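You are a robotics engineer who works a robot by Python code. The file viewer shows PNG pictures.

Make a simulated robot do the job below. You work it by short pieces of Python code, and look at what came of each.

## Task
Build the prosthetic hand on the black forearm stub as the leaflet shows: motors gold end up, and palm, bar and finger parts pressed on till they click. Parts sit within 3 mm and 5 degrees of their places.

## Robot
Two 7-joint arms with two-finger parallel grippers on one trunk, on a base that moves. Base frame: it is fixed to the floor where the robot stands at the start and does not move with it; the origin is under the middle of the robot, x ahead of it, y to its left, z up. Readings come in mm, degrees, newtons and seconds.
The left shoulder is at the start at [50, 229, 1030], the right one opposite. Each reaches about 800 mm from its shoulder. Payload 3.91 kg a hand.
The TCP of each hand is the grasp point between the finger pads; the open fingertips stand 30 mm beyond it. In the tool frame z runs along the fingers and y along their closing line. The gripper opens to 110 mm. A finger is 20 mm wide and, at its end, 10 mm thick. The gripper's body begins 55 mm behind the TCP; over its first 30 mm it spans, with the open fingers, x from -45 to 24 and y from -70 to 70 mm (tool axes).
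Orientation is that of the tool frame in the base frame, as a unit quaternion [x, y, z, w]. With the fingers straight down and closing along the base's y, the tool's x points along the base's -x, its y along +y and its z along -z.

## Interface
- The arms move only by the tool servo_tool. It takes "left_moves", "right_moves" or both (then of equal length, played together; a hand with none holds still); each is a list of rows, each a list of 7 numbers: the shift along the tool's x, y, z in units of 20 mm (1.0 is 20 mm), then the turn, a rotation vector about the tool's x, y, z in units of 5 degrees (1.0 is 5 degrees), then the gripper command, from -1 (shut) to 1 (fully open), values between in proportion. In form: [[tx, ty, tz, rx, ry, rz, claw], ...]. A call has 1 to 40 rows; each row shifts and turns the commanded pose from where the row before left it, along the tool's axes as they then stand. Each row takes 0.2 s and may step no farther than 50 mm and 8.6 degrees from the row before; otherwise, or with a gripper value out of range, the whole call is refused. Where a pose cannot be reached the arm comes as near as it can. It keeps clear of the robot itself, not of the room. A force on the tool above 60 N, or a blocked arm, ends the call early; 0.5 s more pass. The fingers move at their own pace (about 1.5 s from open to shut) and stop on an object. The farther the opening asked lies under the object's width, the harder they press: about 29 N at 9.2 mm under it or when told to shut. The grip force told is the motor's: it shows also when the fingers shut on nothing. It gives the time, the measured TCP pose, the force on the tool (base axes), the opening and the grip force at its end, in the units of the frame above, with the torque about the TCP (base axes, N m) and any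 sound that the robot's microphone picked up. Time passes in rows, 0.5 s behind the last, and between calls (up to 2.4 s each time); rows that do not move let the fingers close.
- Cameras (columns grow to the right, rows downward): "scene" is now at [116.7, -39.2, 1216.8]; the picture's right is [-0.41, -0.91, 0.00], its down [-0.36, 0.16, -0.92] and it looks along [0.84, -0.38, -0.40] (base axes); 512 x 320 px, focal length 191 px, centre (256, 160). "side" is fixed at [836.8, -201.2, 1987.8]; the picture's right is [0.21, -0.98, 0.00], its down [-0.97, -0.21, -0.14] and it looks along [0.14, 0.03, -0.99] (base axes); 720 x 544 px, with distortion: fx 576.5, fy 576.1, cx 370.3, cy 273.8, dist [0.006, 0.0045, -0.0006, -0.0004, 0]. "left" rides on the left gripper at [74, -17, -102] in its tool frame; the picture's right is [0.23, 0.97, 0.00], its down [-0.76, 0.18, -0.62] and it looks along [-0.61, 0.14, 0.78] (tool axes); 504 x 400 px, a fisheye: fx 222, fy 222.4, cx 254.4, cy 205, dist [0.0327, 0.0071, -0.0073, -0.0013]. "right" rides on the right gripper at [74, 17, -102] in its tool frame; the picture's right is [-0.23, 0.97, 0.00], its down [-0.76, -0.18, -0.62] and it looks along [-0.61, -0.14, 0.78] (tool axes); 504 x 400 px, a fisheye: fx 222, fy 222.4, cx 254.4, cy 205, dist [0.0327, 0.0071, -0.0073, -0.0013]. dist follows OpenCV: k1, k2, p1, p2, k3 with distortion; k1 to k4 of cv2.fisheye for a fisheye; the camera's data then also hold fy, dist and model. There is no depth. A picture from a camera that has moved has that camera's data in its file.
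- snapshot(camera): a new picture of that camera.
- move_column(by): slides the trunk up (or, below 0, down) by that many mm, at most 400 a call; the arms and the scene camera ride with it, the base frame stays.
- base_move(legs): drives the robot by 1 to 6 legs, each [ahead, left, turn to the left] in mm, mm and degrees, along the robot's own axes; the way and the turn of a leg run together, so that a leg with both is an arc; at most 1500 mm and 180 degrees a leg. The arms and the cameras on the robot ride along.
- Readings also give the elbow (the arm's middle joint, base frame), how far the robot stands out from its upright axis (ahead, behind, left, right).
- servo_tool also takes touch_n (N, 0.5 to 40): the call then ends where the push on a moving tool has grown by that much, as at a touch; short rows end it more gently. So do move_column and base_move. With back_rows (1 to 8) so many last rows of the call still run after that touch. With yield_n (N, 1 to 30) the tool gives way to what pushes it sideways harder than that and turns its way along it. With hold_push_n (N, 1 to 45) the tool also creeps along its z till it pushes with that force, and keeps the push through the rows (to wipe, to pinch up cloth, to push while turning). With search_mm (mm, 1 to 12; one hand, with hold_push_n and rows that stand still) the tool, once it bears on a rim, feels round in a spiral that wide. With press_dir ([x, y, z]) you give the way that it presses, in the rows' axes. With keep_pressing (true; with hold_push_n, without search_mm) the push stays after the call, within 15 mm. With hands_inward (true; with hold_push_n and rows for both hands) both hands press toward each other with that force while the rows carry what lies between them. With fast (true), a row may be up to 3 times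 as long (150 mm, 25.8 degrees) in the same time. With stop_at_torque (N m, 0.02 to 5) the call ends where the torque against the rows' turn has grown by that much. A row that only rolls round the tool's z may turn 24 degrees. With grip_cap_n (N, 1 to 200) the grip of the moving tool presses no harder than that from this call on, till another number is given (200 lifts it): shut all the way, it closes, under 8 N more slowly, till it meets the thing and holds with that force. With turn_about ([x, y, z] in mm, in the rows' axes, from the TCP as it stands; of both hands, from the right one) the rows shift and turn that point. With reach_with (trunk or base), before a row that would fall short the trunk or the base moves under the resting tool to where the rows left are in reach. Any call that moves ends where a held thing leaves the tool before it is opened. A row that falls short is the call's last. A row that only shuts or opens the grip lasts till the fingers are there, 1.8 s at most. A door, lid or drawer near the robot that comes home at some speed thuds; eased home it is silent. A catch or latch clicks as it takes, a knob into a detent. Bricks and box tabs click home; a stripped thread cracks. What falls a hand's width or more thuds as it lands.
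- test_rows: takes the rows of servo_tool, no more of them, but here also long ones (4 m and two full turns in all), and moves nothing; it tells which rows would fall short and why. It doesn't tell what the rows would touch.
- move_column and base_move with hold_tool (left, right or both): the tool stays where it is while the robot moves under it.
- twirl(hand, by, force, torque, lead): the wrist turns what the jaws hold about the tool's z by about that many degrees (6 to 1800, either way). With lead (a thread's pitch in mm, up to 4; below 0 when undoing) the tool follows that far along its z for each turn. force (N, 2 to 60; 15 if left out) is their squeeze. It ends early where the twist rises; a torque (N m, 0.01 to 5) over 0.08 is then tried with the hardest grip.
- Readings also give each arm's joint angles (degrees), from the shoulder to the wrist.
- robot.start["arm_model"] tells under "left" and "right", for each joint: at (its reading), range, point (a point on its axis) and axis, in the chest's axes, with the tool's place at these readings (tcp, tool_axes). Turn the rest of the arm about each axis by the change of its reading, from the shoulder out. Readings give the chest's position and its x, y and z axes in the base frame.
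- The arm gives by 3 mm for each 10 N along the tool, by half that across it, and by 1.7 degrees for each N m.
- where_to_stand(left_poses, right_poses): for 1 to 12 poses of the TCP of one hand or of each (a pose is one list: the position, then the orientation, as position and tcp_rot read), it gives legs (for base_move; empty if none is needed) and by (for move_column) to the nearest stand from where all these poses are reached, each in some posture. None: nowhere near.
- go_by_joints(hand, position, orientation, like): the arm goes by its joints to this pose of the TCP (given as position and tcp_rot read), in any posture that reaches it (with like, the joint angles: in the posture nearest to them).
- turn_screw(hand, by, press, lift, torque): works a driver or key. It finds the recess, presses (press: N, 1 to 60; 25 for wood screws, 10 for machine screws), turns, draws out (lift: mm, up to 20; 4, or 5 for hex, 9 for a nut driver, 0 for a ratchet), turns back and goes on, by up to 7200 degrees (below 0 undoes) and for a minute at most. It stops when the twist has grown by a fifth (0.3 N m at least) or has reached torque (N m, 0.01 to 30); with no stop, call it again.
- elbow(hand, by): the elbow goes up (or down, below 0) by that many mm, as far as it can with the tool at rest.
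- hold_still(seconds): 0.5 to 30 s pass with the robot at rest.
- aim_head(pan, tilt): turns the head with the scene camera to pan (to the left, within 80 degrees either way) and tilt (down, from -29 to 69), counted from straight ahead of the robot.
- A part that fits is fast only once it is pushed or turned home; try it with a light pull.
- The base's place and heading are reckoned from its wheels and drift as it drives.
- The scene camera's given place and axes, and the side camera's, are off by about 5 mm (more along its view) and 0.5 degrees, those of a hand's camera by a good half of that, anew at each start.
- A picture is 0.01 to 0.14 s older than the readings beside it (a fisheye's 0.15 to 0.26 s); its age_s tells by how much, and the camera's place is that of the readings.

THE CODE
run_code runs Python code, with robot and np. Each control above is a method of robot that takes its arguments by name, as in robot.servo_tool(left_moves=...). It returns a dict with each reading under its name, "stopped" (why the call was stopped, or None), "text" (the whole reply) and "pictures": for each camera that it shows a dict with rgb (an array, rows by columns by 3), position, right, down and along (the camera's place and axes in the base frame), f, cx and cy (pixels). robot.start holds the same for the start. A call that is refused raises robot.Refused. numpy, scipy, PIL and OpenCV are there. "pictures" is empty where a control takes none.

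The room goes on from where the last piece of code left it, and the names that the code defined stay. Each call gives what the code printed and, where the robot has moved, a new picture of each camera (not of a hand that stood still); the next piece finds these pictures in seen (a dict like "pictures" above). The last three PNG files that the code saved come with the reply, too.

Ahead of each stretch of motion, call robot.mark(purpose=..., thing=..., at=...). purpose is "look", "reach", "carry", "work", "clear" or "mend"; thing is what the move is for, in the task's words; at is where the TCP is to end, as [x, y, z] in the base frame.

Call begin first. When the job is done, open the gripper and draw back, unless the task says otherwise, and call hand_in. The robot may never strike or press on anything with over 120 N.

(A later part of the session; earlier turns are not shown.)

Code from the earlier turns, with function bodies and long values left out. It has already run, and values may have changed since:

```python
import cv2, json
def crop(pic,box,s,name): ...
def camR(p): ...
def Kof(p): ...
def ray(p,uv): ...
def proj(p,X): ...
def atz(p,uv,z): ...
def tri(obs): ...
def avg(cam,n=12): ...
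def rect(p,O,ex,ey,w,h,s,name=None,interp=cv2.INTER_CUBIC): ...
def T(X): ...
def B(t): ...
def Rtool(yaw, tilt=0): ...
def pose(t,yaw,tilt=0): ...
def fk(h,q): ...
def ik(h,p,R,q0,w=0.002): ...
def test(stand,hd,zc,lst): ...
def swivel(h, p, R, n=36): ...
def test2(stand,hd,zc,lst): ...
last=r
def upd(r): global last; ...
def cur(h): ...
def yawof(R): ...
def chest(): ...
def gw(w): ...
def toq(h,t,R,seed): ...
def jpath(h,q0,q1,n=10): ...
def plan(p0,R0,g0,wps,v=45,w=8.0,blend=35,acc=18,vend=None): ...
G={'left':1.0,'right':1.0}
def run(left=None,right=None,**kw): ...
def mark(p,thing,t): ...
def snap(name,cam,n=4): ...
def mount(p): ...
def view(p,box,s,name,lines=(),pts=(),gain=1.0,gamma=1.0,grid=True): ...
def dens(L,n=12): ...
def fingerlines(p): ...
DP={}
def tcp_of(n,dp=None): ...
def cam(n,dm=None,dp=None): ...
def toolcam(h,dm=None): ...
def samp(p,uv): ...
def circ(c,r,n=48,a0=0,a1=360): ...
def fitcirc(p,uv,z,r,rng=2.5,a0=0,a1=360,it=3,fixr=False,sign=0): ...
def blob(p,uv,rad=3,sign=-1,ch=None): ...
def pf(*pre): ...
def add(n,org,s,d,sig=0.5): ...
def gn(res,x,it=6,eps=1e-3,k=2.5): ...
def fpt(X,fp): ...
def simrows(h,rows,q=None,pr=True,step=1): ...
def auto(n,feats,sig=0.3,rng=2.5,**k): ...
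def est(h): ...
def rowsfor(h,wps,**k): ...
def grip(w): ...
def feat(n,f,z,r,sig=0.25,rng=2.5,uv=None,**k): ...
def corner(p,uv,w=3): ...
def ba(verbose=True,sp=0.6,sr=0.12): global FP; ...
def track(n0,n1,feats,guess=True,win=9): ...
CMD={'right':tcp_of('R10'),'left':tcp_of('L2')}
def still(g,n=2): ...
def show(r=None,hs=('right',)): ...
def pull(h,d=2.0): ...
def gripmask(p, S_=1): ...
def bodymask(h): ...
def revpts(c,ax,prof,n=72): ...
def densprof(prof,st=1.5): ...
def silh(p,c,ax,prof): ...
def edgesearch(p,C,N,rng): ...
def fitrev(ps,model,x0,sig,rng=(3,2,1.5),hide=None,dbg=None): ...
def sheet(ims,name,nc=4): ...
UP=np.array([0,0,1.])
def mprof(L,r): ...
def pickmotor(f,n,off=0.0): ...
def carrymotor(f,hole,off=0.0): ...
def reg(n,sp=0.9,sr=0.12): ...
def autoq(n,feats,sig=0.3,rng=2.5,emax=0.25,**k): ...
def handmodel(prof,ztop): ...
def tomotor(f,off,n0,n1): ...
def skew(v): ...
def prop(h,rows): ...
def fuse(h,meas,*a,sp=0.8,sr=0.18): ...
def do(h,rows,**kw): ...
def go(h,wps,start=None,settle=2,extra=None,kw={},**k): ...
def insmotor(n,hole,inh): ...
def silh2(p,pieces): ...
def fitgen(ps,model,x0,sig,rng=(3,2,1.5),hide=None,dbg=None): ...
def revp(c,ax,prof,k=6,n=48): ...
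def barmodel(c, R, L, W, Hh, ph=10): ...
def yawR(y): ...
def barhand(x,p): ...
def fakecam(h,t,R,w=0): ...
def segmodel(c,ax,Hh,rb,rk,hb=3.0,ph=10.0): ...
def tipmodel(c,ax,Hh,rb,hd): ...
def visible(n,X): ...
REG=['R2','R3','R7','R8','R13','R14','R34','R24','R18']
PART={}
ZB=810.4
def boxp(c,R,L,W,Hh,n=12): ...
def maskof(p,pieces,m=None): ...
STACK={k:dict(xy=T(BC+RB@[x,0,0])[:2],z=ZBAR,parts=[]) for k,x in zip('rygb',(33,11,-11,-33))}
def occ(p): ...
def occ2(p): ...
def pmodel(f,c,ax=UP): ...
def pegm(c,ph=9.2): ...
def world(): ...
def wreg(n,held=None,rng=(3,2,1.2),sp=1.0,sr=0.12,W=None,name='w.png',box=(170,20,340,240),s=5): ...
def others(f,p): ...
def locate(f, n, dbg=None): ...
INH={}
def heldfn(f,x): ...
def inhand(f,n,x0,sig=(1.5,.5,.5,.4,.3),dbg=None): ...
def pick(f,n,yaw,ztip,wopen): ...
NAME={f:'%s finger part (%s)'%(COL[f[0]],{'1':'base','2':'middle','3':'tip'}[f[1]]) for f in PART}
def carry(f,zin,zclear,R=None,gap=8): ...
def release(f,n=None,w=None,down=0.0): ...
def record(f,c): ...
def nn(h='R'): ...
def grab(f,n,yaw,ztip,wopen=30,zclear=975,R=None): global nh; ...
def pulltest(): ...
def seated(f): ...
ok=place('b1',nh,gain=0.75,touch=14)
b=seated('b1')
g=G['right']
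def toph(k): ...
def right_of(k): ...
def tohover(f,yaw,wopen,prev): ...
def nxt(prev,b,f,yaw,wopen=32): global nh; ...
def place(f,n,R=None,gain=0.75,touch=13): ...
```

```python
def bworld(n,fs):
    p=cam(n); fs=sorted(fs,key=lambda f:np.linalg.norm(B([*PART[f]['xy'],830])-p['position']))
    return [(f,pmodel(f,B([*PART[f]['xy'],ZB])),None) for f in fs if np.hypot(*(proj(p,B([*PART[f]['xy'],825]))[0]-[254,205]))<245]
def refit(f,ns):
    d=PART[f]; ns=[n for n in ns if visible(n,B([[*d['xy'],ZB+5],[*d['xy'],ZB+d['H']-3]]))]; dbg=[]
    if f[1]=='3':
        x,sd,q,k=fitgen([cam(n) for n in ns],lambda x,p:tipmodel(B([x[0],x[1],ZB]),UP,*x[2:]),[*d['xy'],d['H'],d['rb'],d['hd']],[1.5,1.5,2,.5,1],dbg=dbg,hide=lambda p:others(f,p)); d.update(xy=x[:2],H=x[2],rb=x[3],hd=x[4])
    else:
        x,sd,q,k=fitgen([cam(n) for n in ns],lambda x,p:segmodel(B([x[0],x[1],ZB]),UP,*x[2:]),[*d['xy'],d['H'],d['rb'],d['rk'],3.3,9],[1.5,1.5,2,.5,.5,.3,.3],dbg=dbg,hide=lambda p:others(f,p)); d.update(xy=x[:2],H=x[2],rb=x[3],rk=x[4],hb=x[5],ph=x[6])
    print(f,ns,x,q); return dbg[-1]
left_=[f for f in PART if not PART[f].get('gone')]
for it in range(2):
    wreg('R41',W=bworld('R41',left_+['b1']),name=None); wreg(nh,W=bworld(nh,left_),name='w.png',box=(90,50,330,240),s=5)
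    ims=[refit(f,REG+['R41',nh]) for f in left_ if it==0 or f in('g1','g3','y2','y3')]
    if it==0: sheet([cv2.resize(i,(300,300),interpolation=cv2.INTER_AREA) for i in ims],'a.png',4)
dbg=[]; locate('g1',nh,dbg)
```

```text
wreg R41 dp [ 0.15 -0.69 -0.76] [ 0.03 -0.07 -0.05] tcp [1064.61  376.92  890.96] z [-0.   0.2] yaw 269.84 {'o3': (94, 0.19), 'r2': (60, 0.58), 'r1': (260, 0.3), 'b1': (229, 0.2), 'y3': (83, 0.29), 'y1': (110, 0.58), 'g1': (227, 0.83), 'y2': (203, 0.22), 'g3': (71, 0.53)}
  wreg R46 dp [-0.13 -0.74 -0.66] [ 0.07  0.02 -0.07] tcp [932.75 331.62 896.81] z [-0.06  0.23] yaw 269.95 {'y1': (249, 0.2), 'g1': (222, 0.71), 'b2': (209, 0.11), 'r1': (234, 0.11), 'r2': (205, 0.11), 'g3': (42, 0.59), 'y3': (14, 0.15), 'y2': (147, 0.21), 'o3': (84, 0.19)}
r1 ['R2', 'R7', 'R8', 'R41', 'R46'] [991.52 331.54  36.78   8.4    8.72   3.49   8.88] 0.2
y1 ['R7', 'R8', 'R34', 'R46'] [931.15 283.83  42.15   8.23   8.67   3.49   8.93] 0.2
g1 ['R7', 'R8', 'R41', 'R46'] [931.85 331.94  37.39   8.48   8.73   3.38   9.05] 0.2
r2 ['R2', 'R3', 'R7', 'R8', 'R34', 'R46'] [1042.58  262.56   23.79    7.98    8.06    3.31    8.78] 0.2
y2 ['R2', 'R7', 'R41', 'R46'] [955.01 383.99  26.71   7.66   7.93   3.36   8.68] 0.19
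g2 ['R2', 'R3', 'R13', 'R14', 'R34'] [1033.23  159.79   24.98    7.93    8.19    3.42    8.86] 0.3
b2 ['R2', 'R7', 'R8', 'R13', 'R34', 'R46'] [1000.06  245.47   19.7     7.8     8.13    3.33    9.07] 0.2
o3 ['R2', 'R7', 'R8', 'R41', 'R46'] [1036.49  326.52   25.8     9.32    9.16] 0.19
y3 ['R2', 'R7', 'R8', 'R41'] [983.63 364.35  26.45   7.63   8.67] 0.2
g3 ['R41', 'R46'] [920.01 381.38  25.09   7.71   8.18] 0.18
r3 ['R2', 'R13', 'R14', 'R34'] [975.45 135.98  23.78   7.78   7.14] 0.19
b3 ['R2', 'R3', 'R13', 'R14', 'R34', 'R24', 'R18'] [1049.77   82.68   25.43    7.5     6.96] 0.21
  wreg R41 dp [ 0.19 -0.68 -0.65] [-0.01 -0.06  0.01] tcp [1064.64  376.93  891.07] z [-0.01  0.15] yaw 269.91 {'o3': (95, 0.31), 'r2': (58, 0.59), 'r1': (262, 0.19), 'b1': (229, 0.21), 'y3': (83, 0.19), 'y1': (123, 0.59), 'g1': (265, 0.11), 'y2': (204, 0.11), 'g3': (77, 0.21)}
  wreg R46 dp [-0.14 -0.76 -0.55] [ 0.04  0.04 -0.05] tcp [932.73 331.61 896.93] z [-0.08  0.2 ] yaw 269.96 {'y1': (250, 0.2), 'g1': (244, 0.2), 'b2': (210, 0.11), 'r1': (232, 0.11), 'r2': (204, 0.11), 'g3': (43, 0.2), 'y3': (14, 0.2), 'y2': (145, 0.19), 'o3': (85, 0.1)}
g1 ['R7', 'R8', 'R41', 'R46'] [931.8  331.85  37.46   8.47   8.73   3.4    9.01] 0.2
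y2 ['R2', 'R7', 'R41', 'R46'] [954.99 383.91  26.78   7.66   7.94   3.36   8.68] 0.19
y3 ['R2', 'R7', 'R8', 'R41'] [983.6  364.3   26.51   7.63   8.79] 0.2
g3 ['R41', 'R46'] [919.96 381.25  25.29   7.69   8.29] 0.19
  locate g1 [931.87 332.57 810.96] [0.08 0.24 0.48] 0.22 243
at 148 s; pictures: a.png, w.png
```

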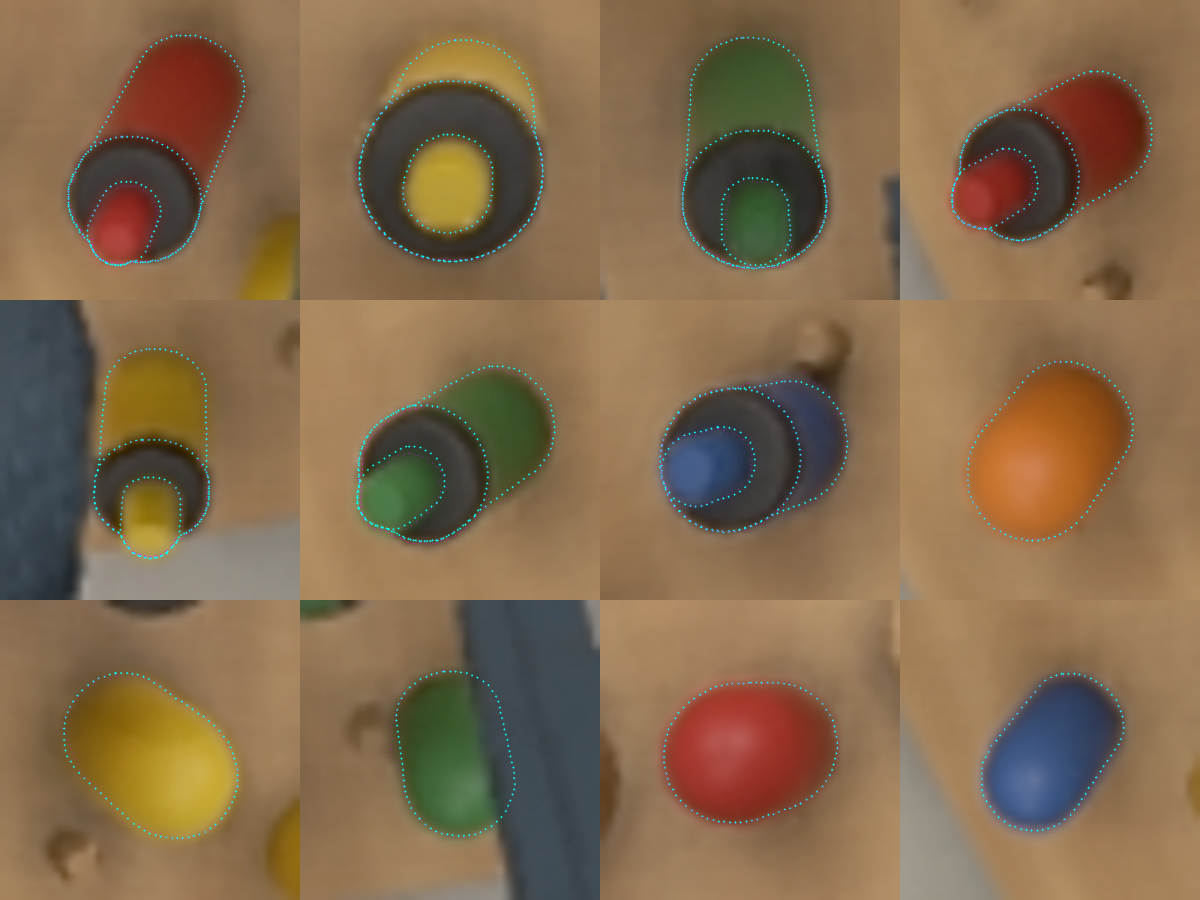

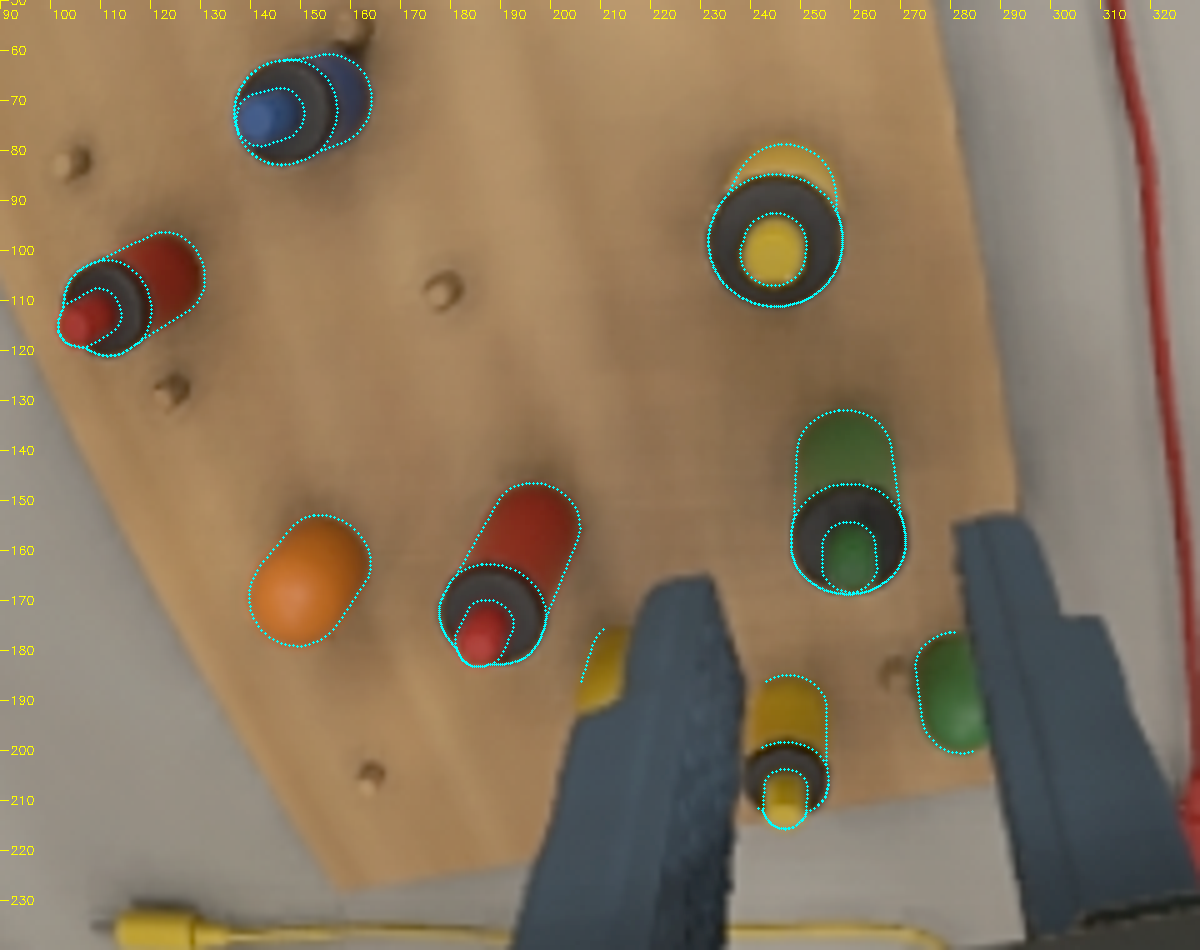

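```python
grab('g1',nh,270,8.5)
```

```text
right T [931.77 331.25 849.2 ] yaw 270.03 z [-0.1 -0.2] F [-0.27  0.54  0.3 ] M [0.01 0.01 0.  ] w 17.5 g 28.7 elb [ 831.   68. 1141.]
  t 150.3 []
  meas-cmd [-0.78 -0.78  0.26] [-0.19  0.04 -0.02]
  inhand g1 [-0.47  0.07 38.56  0.2  -0.09] [0.25 0.16 0.37 0.25 0.21] 0.2 183
right T [ 854.07  625.64 1011.3 ] yaw 270.03 z [-0.05 -0.1 ] F [-0.16 -0.12  0.5 ] M [-0.02  0.04  0.  ] w 17.5 g 29.3 elb [ 876.  327. 1177.]
  t 153.4 []
  inhand g1 [-0.19  0.05 38.55 -0.18  0.01] [0.19 0.15 0.15 0.26 0.21] 0.3 179
  wreg R49 dp [ 0.63  0.17 -0.57] [ 0.01  0.02 -0.01] tcp [ 855.1   625.95 1010.86] z [-0.07 -0.13] yaw 269.96 {'pegr': (45, 0.3), 'pegy': (45, 0.11), 'pegg': (15, 0.3), 'bar': (233, 0.21), 'o1': (238, 0.29), 'shelf': (42, 0.29), 'plate': (339, 0.11)}
  meas-cmd [-0.06  1.41 -0.61] [-0.13  0.07 -0.04]
bottom [855.01 626.05 972.31] target [855.16 624.54] 955.7099825677053
at 153 s; pictures: scene, right, side, a.png, w.png
```

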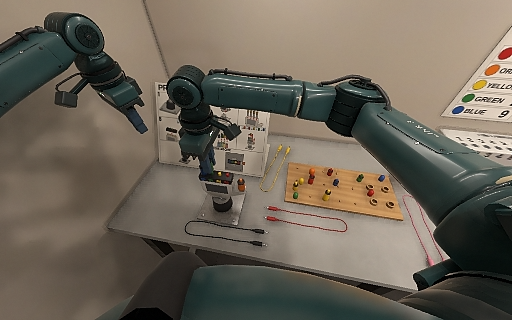

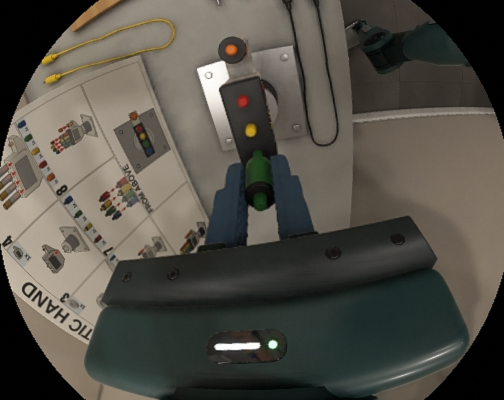

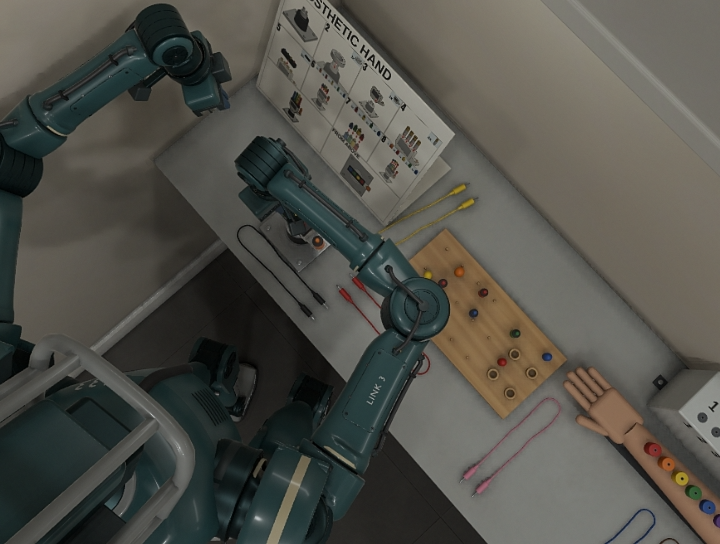

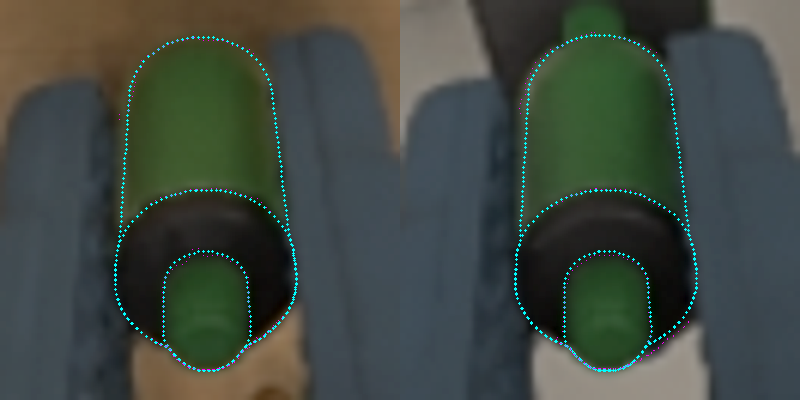

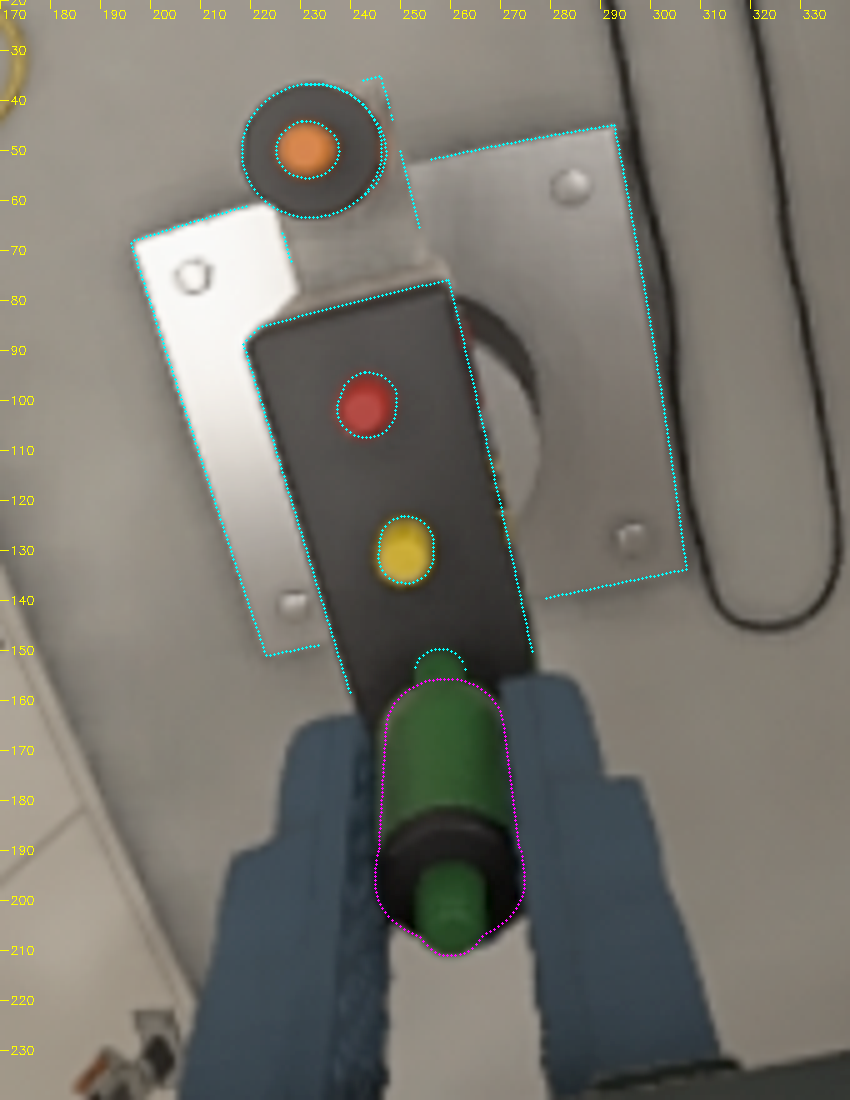

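```python
def fit(f,**k):
    global b
    ok=place(f,nh,**k); print('snap',ok)
    if ok: ok=pulltest(); print('holds',ok)
    b=seated(f); return ok
fit('g1')
```

```text
bottom [855.01 626.05 972.31] peg [855.16 624.54] 955.7099825677053 -> tcp [855.18 624.75 994.26]
right T [853.67 624.49 994.  ] yaw 270.13 z [ 0.05 -0.15] F [-0.09  0.8   0.7 ] M [0.   0.01 0.08] w 17.5 g 28.8 elb [ 876.  326. 1167.]
  t 156.0 ['heard: snap', "stopped in row 10 (right hand): the force on the tool changed by as much as was asked; the commanded pose now lies on the row's line, as far along as the tool got"]
  seat z expected 994.3 got 994.0
snap True
right T [853.67 624.49 994.  ] yaw 270.03 z [ 0.05 -0.15] F [-0.57 -0.41  0.2 ] M [0.05 0.02 0.04] w 17.5 g 29.3 elb [ 876.  326. 1167.]
  t 157.6 ["stopped in row 6 (right hand): the force on the tool changed by as much as was asked; the commanded pose now lies on the row's line, as far along as the tool got"]
  pull: moved 0.0
holds True
  inhand g1 [-0.09  0.02 38.26 -0.38  0.06] [0.25 0.16 0.38 0.3  0.22] 0.3 182
  wreg R50 dp [ 1.55 -0.06 -0.13] [ 0.03  0.05 -0.02] tcp [855.27 624.32 993.8 ] z [-0.07 -0.13] yaw 270.05 {'pegr': (51, 0.28), 'pegy': (51, 0.19), 'b1': (121, 0.19), 'bar': (224, 0.39), 'o1': (262, 0.21), 'shelf': (50, 0.29), 'plate': (335, 0.19)}
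bottom [855.21 624.33 955.53] peg [855.16 624.54] 955.7099825677053
at 158 s; pictures: scene, right, side, w.png
```

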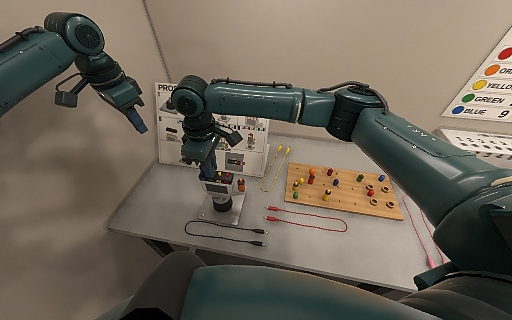

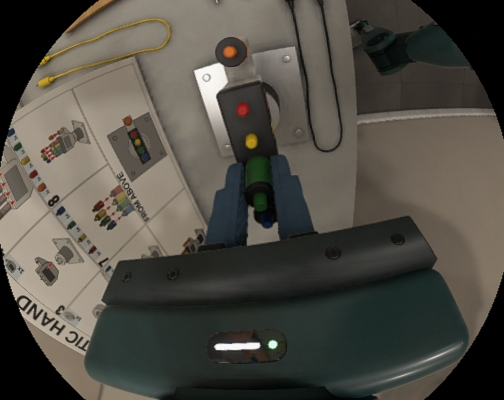

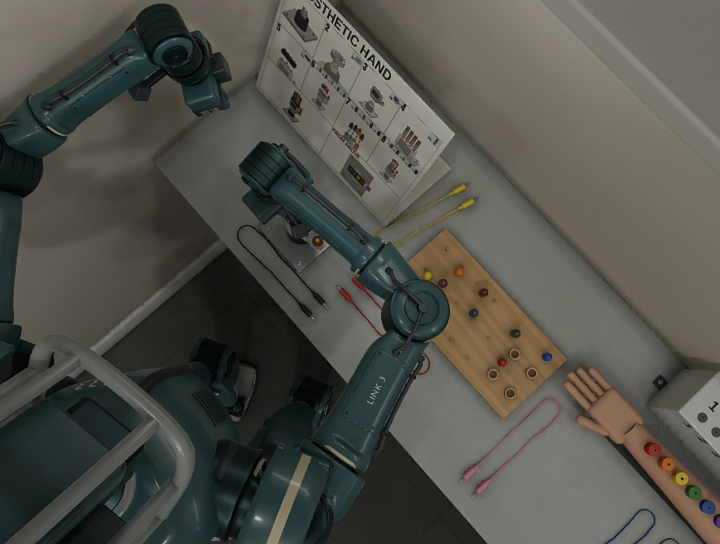

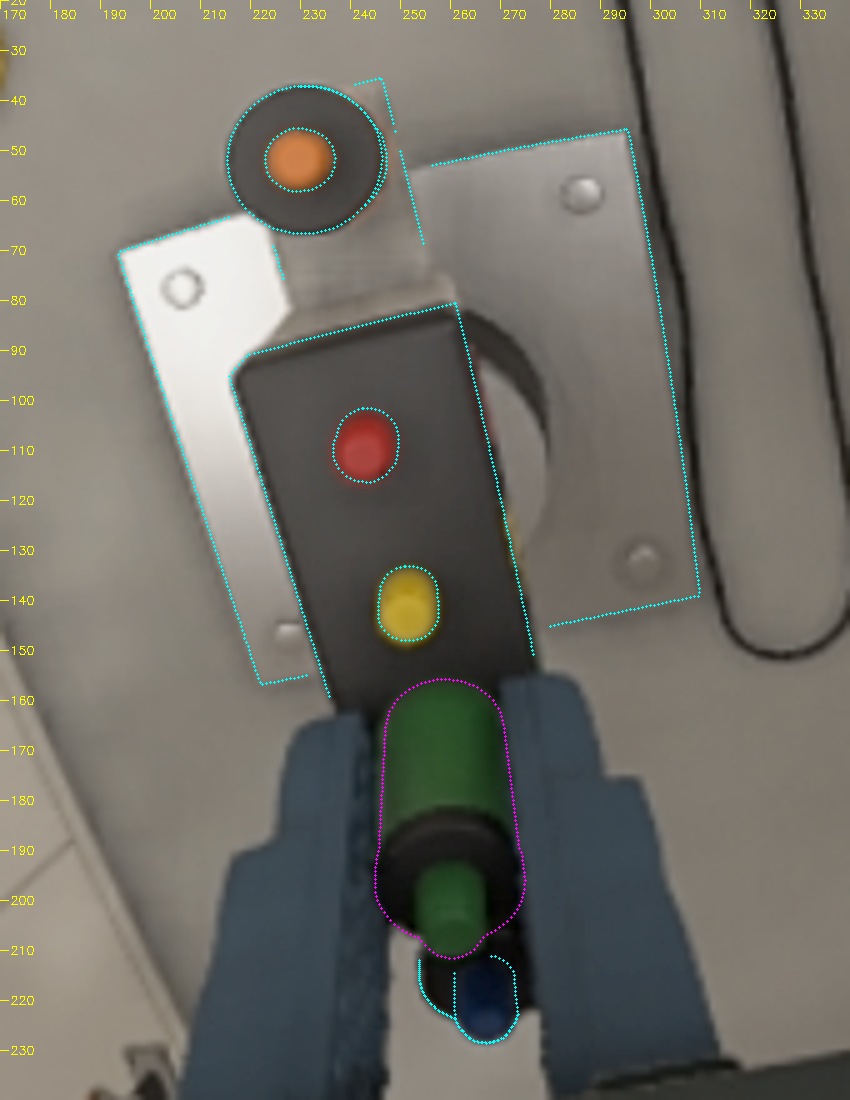

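```python
def carry(f,zin,zclear,R=None,gap=8):
    s=STACK[f[0]]; p=T(CMD['right'][0]); R=R or Rtool(270); off=T(R.apply([0,0,zin])); tg=np.array([*s['xy'],s['z']])-off; zh=tg[2]+9.2+gap; zc=max(zclear+zin,zh+12)
    mark('carry',NAME[f],tg); zl=max([ZB+d['H']+d.get('ph',0) for d in PART.values() if not d.get('gone')]+[825])+12+zin; tg[1]-=0.7
    wps=[([p[0],p[1],zl+8],None,None),([tg[0]+4,min(tg[1]-70,480),zc],R,None),([tg[0],tg[1],zc],R,None),([tg[0],tg[1],zh],None,None)]
    return go('right',wps,blend=26)
LOC={}
def locate(f,n,dbg=None):
    DP[n]=np.zeros(6); xy=PART[f]['xy']
    x,sd,q,k=fitgen(cam(n),lambda x,p:pmodel(f,B(x)),[*xy,ZB],[2,2,0.6],dbg=dbg,hide=lambda p:others(f,p),rng=(3.5,2,1.5))
    print('  locate',f,x,sd,q,k); DP[n]=np.r_[B([*xy,ZB])-B(x),0,0,0]; LOC[f]=(q<0.4 and np.hypot(*(x[:2]-xy))<2.5); return tcp_of(n)
nxt('g1',b,'y1',270)
if LOC.get('y1'): grab('y1',nh,270,8.5)
```

```text
right T [856.45 624.41 993.6 ] yaw 270.03 z [ 0.05 -0.15] F [ 0.48 -0.15  0.6 ] M [-0.   -0.01  0.  ] w 27.5 g 0.1 elb [ 876.  326. 1167.]
  t 158.2 []
right T [931.54 283.1  903.5 ] yaw 270.13 z [-0.21 -0.15] F [ 0.31 -0.76 -0.5 ] M [-0.01 -0.03  0.  ] w 32.2 g 0.1 elb [ 807.   22. 1174.]
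  t 161.4 []
  locate y1 [931.3  284.56 810.39] [0.08 0.25 0.49] 0.21 242
  meas-cmd [ 1.03 -0.75  0.01] [-0.11  0.14  0.11]
right T [930.21 283.74 850.3 ] yaw 270.13 z [-0.1 -0.2] F [ 0.6  -0.31  0.2 ] M [ 0.02 -0.06 -0.01] w 17.7 g 29.0 elb [ 811.   34. 1154.]
  t 164.0 []
  meas-cmd [-0.35 -0.36  1.54] [-0.11  0.08  0.14]
  inhand y1 [ 0.19 -0.06 39.29 -0.07  0.11] [0.25 0.17 0.37 0.24 0.22] 0.2 193
right T [ 856.01  602.57 1010.8 ] yaw 270.13 z [-0.21 -0.15] F [-0.52 -0.13  0.1 ] M [ 0.02 -0.01 -0.01] w 17.7 g 29.5 elb [ 881.  306. 1167.]
  t 167.1 []
  inhand y1 [ 0.63 -0.12 39.27 -0.81  0.24] [0.2  0.15 0.14 0.25 0.2 ] 0.21 191
  wreg R55 dp [ 0.67 -0.13 -0.56] [ 0.02  0.06 -0.04] tcp [ 856.76  602.97 1009.52] z [-0.21 -0.09] yaw 270.10 {'pegr': (46, 0.3), 'pegy': (9, 0.4), 'g1': (38, 0.3), 'b1': (71, 0.2), 'bar': (161, 0.3), 'o1': (232, 0.2), 'shelf': (46, 0.49), 'plate': (279, 0.19)}
  meas-cmd [ 1.4   1.13 -2.67] [-0.09  0.21  0.1 ]
bottom [856.73 602.28 970.25] target [855.36 602.54] 955.7099825677053
at 167 s; pictures: scene, right, side, a.png, w.png
```

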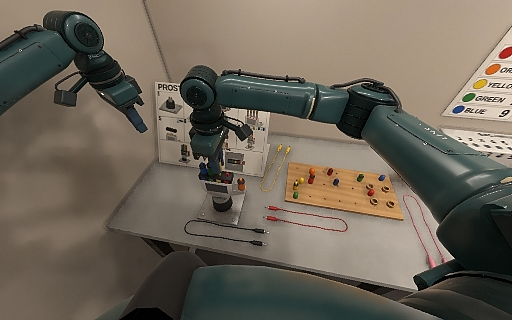

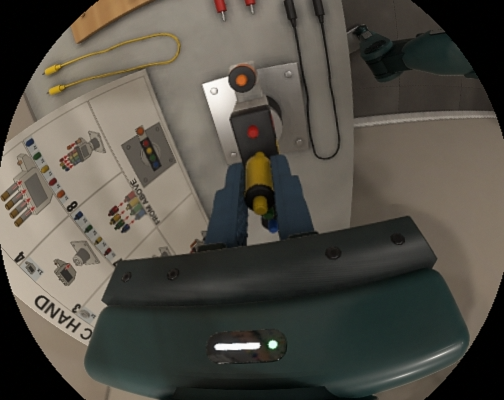

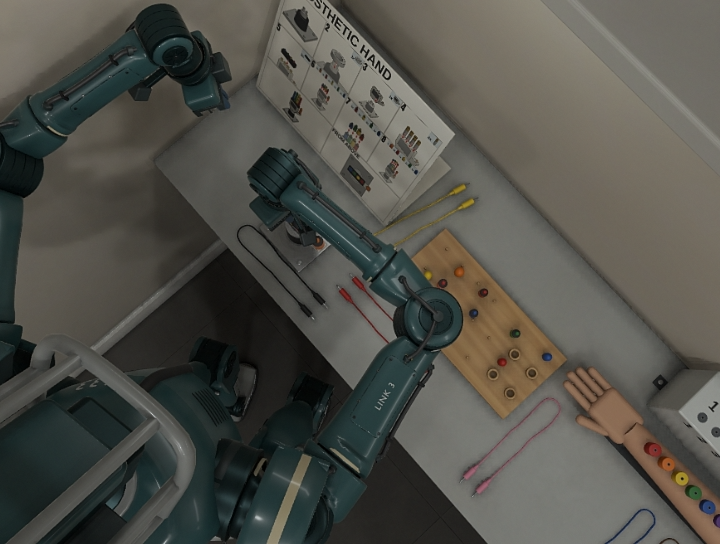

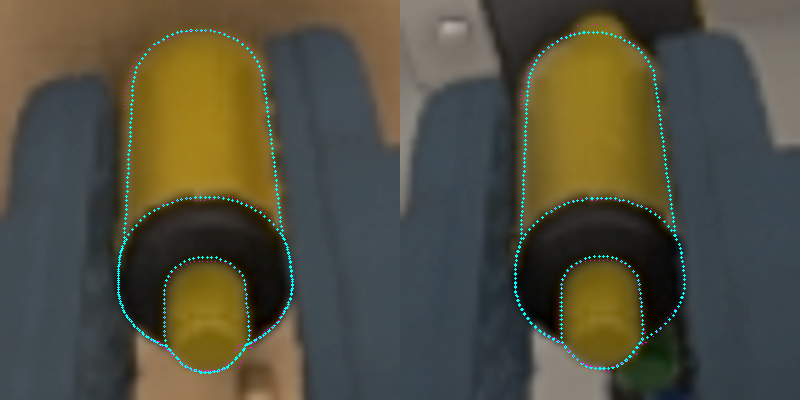

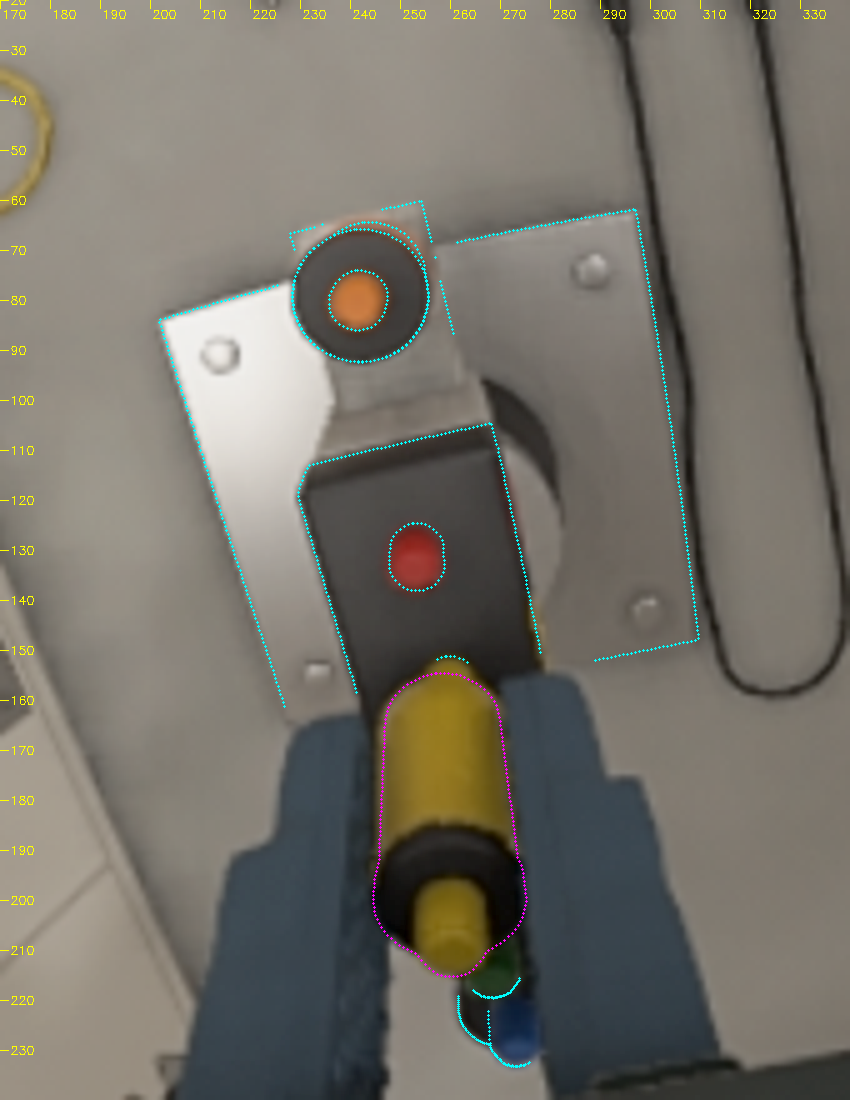

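```python
INH['y1'][0]=0.35
def grab(f,n,yaw,ztip,wopen=30,zclear=975,R=None):
    global nh
    pick(f,n,yaw,ztip,wopen); m=nn(); snap(m,'right'); fuse('right',tcp_of(m)); dbg=[]
    w=last['right_width']
    x=inhand(f,m,[0,0,0.5*(T(tcp_of(m)[0])[2]-ZB)+0.5*(ztip+30),0,0],dbg=dbg); INH[f]=x
    if abs(w-2*PART[f]['rb'])>2 or abs(x[0])>2.5 or abs(x[3])>2: sheet(dbg,'a.png'); print('CHECK'); return None
    PART[f]['gone']=True
    carry(f,x[2],zclear,R); nh=nn(); snap(nh,'right')
    x2=inhand(f,nh,x,(.6,.3,.15,.5,.3),dbg=dbg); x=x2 if abs(x2[0]-x[0])>0.9 else 0.7*x+0.3*x2; INH[f]=x; sheet(dbg,'a.png')
    t,Rn=wreg(nh,lambda p:heldfn(f,x)(p)[0]); fuse('right',(t,Rn))
    print('bottom',T(t+Rn.apply(x[:3])),'target',STACK[f[0]]['xy'],STACK[f[0]]['z']); return nh
fit('y1')
```

```text
bottom [856.73 602.56 970.25] peg [855.36 602.54] 955.7099825677053 -> tcp [855.62 602.91 994.98]
right T [854.17 601.36 994.6 ] yaw 270.13 z [0.15 0.05] F [0.4  0.29 0.9 ] M [ 0.02 -0.01  0.04] w 17.7 g 29.5 elb [ 879.  302. 1160.]
  t 169.5 ['heard: snap', "stopped in row 10 (right hand): the force on the tool changed by as much as was asked; the commanded pose now lies on the row's line, as far along as the tool got"]
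  seat z expected 995.0 got 994.6
snap True
right T [854.03 601.38 994.6 ] yaw 270.13 z [0.15 0.05] F [2.63 0.8  0.4 ] M [ 0.05 -0.06  0.07] w 17.7 g 29.6 elb [ 879.  302. 1160.]
  t 171.3 ["stopped in row 6 (right hand): the force on the tool changed by as much as was asked; the commanded pose now lies on the row's line, as far along as the tool got"]
  pull: moved 0.0
holds True
  inhand y1 [ 0.61 -0.19 39.14 -0.88  0.3 ] [0.22 0.15 0.37 0.25 0.19] 0.29 193
  wreg R56 dp [ 0.49  0.12 -0.88] [ 0.02 -0.    0.04] tcp [855.51 602.57 994.06] z [0.13 0.07] yaw 270.13 {'pegr': (51, 0.41), 'g1': (140, 0.31), 'bar': (151, 0.38), 'o1': (256, 0.2), 'shelf': (48, 0.28), 'plate': (307, 0.17)}
bottom [855.8  602.02 954.92] peg [855.36 602.54] 955.7099825677053
at 171 s; pictures: scene, right, side, w.png
```

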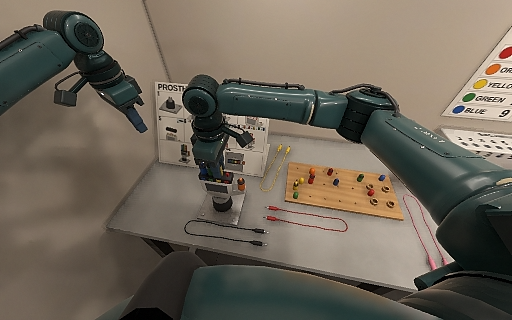

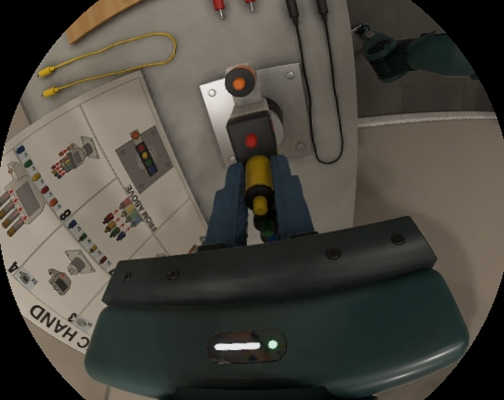

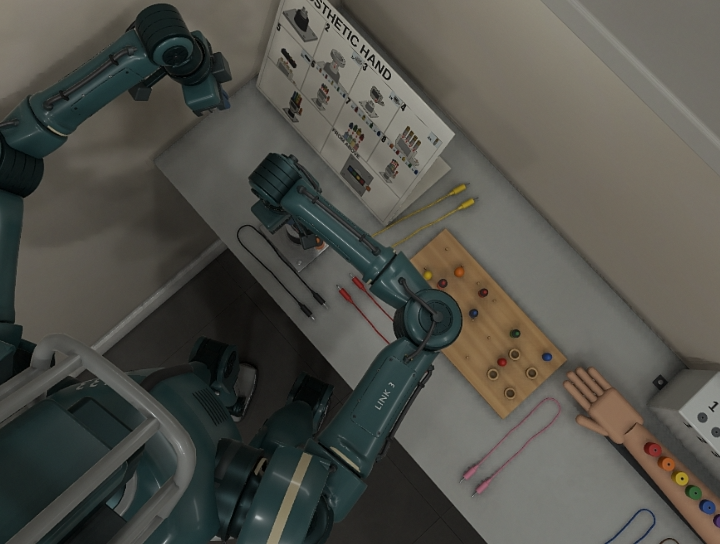

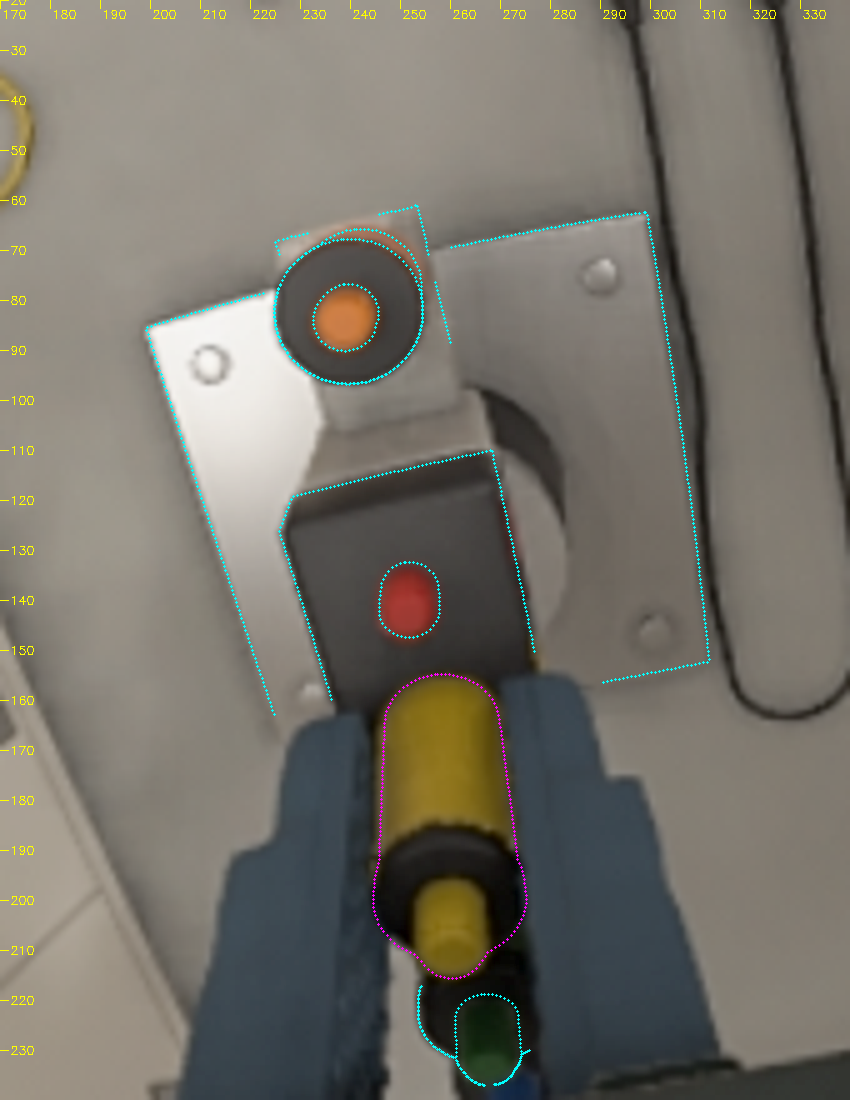

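```python
nxt('y1',b,'r1',270)
if LOC.get('r1'): grab('r1',nh,270,8.5)
```

```text
right T [854.44 602.18 993.4 ] yaw 270.13 z [0.15 0.05] F [-0.14  0.02  0.1 ] M [-0.03 -0.01 -0.02] w 27.6 g 0.0 elb [ 878.  303. 1162.]
  t 171.9 []
right T [990.94 331.49 898.1 ] yaw 270.13 z [0.15 0.05] F [-0.27  0.54  0.1 ] M [-0.02 -0.   -0.01] w 31.7 g 0.1 elb [ 839.   73. 1148.]
  t 175.1 []
  locate r1 [991.72 332.14 810.93] [0.08 0.24 0.48] 0.2 241
  meas-cmd [-0.34 -0.49 -0.29] [ 0.12 -0.19  0.14]
right T [990.32 332.52 850.3 ] yaw 270.13 z [0.15 0.05] F [-0.66 -0.11  1.1 ] M [0.02 0.04 0.  ] w 17.6 g 29.1 elb [ 843.   84. 1126.]
  t 177.7 []
  meas-cmd [-0.26  0.17  0.95] [ 0.09 -0.14  0.15]
  inhand r1 [ 0.05  0.12 39.24  0.26  0.05] [0.24 0.15 0.37 0.25 0.2 ] 0.19 183
right T [ 855.54  580.6  1012.2 ] yaw 270.13 z [0.15 0.05] F [ 0.04 -0.22  0.4 ] M [-0.02 -0.02 -0.01] w 17.6 g 29.2 elb [ 884.  280. 1160.]
  t 180.6 []
  inhand r1 [ 0.44  0.13 39.18 -0.6  -0.06] [0.17 0.13 0.15 0.25 0.2 ] 0.25 181
  wreg R61 dp [ 0.69 -0.22 -0.32] [ 0.01  0.09 -0.06] tcp [ 855.72  580.09 1011.8 ] z [0.06 0.11] yaw 270.07 {'pegr': (10, 0.59), 'y1': (104, 0.29), 'g1': (54, 0.2), 'bar': (95, 0.21), 'o1': (234, 0.11), 'shelf': (37, 0.3), 'plate': (252, 0.17)}
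  meas-cmd [ 0.16  0.25 -0.35] [ 0.11 -0.06  0.07]
bottom [855.63 579.99 972.58] target [855.56 580.54] 955.7099825677053
at 181 s; pictures: scene, right, side, a.png, w.png
```

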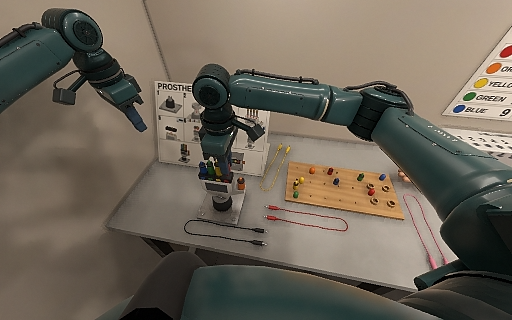

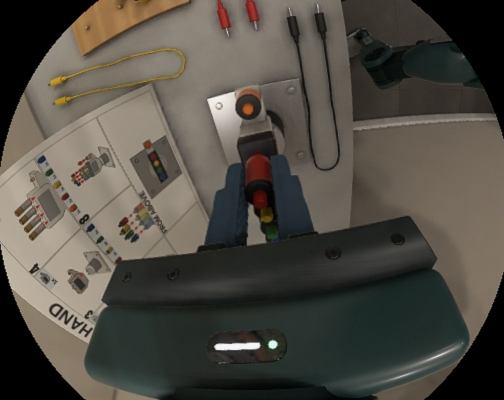

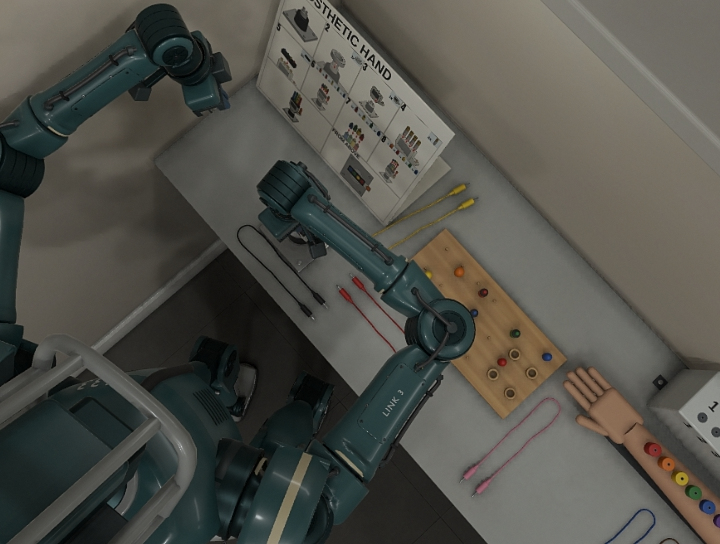

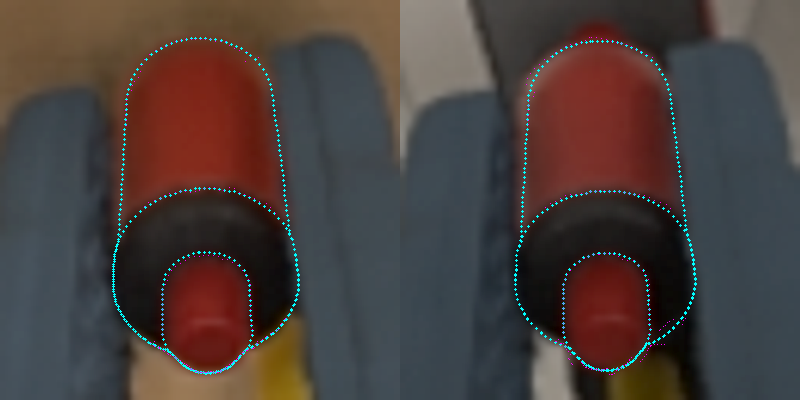

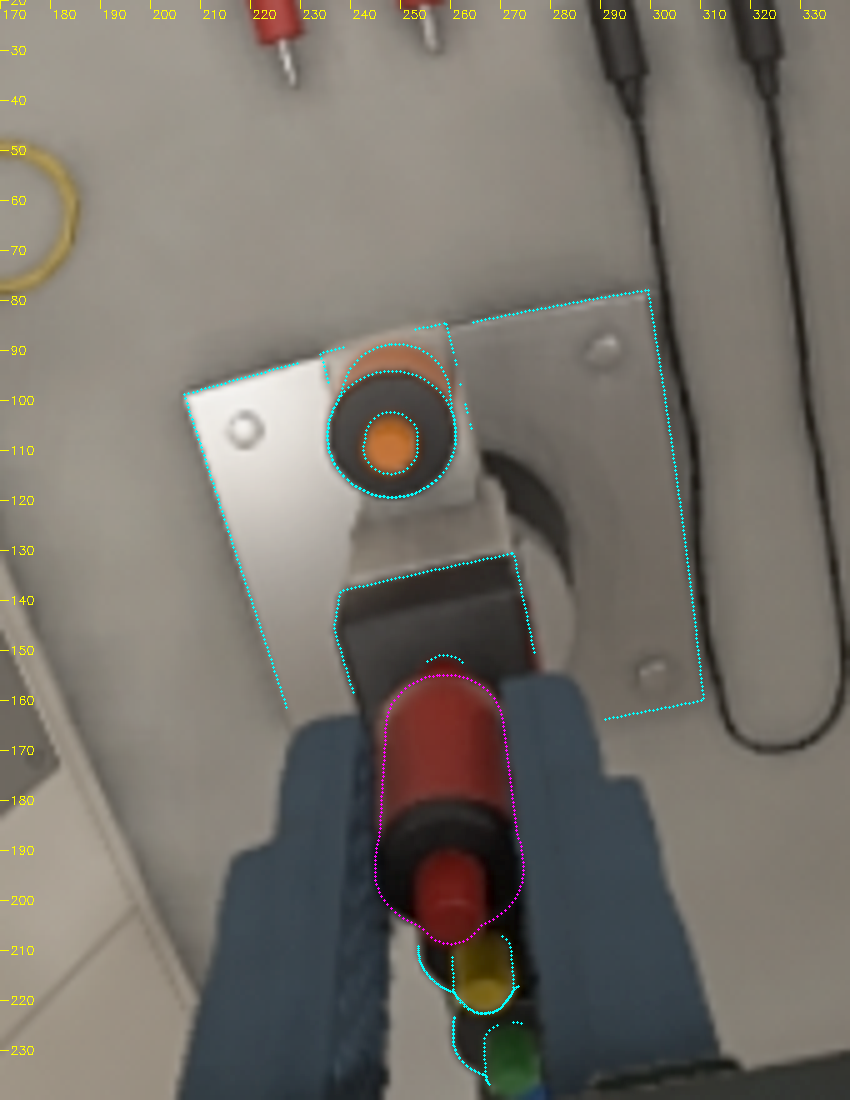

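```python
b=fit('r1')
print(b)
```

```text
bottom [855.63 579.99 972.58] peg [855.56 580.54] 955.7099825677053 -> tcp [855.69 580.55 994.93]
right T [854.84 580.21 995.5 ] yaw 270.13 z [0.05 0.1 ] F [ 0.87 -0.35  0.9 ] M [-0.03  0.11  0.01] w 17.6 g 28.6 elb [ 886.  282. 1152.]
  t 183.1 ['heard: snap', "stopped in row 10 (right hand): the force on the tool changed by as much as was asked; the commanded pose now lies on the row's line, as far along as the tool got"]
  seat z expected 994.9 got 995.5
snap True
right T [854.84 580.21 995.5 ] yaw 270.13 z [0.05 0.1 ] F [ 0.24 -0.32 -1.1 ] M [0.05 0.11 0.  ] w 17.6 g 28.9 elb [ 884.  283. 1150.]
  t 185.0 ["stopped in row 7 (right hand): the force on the tool changed by as much as was asked; the commanded pose now lies on the row's line, as far along as the tool got"]
  pull: moved 0.0
holds True
  inhand r1 [ 0.3   0.05 39.02 -0.21  0.13] [0.23 0.15 0.37 0.27 0.22] 0.21 183
  wreg R62 dp [ 0.46  0.75 -0.96] [ 0.05  0.07 -0.06] tcp [855.72 580.88 994.53] z [-0.06  0.14] yaw 270.07 {'y1': (139, 0.29), 'bar': (83, 0.29), 'o1': (258, 0.11), 'shelf': (51, 0.4), 'plate': (262, 0.11)}
bottom [855.63 580.67 955.51] peg [855.56 580.54] 955.7099825677053
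True
at 185 s; pictures: scene, right, side, w.png
```

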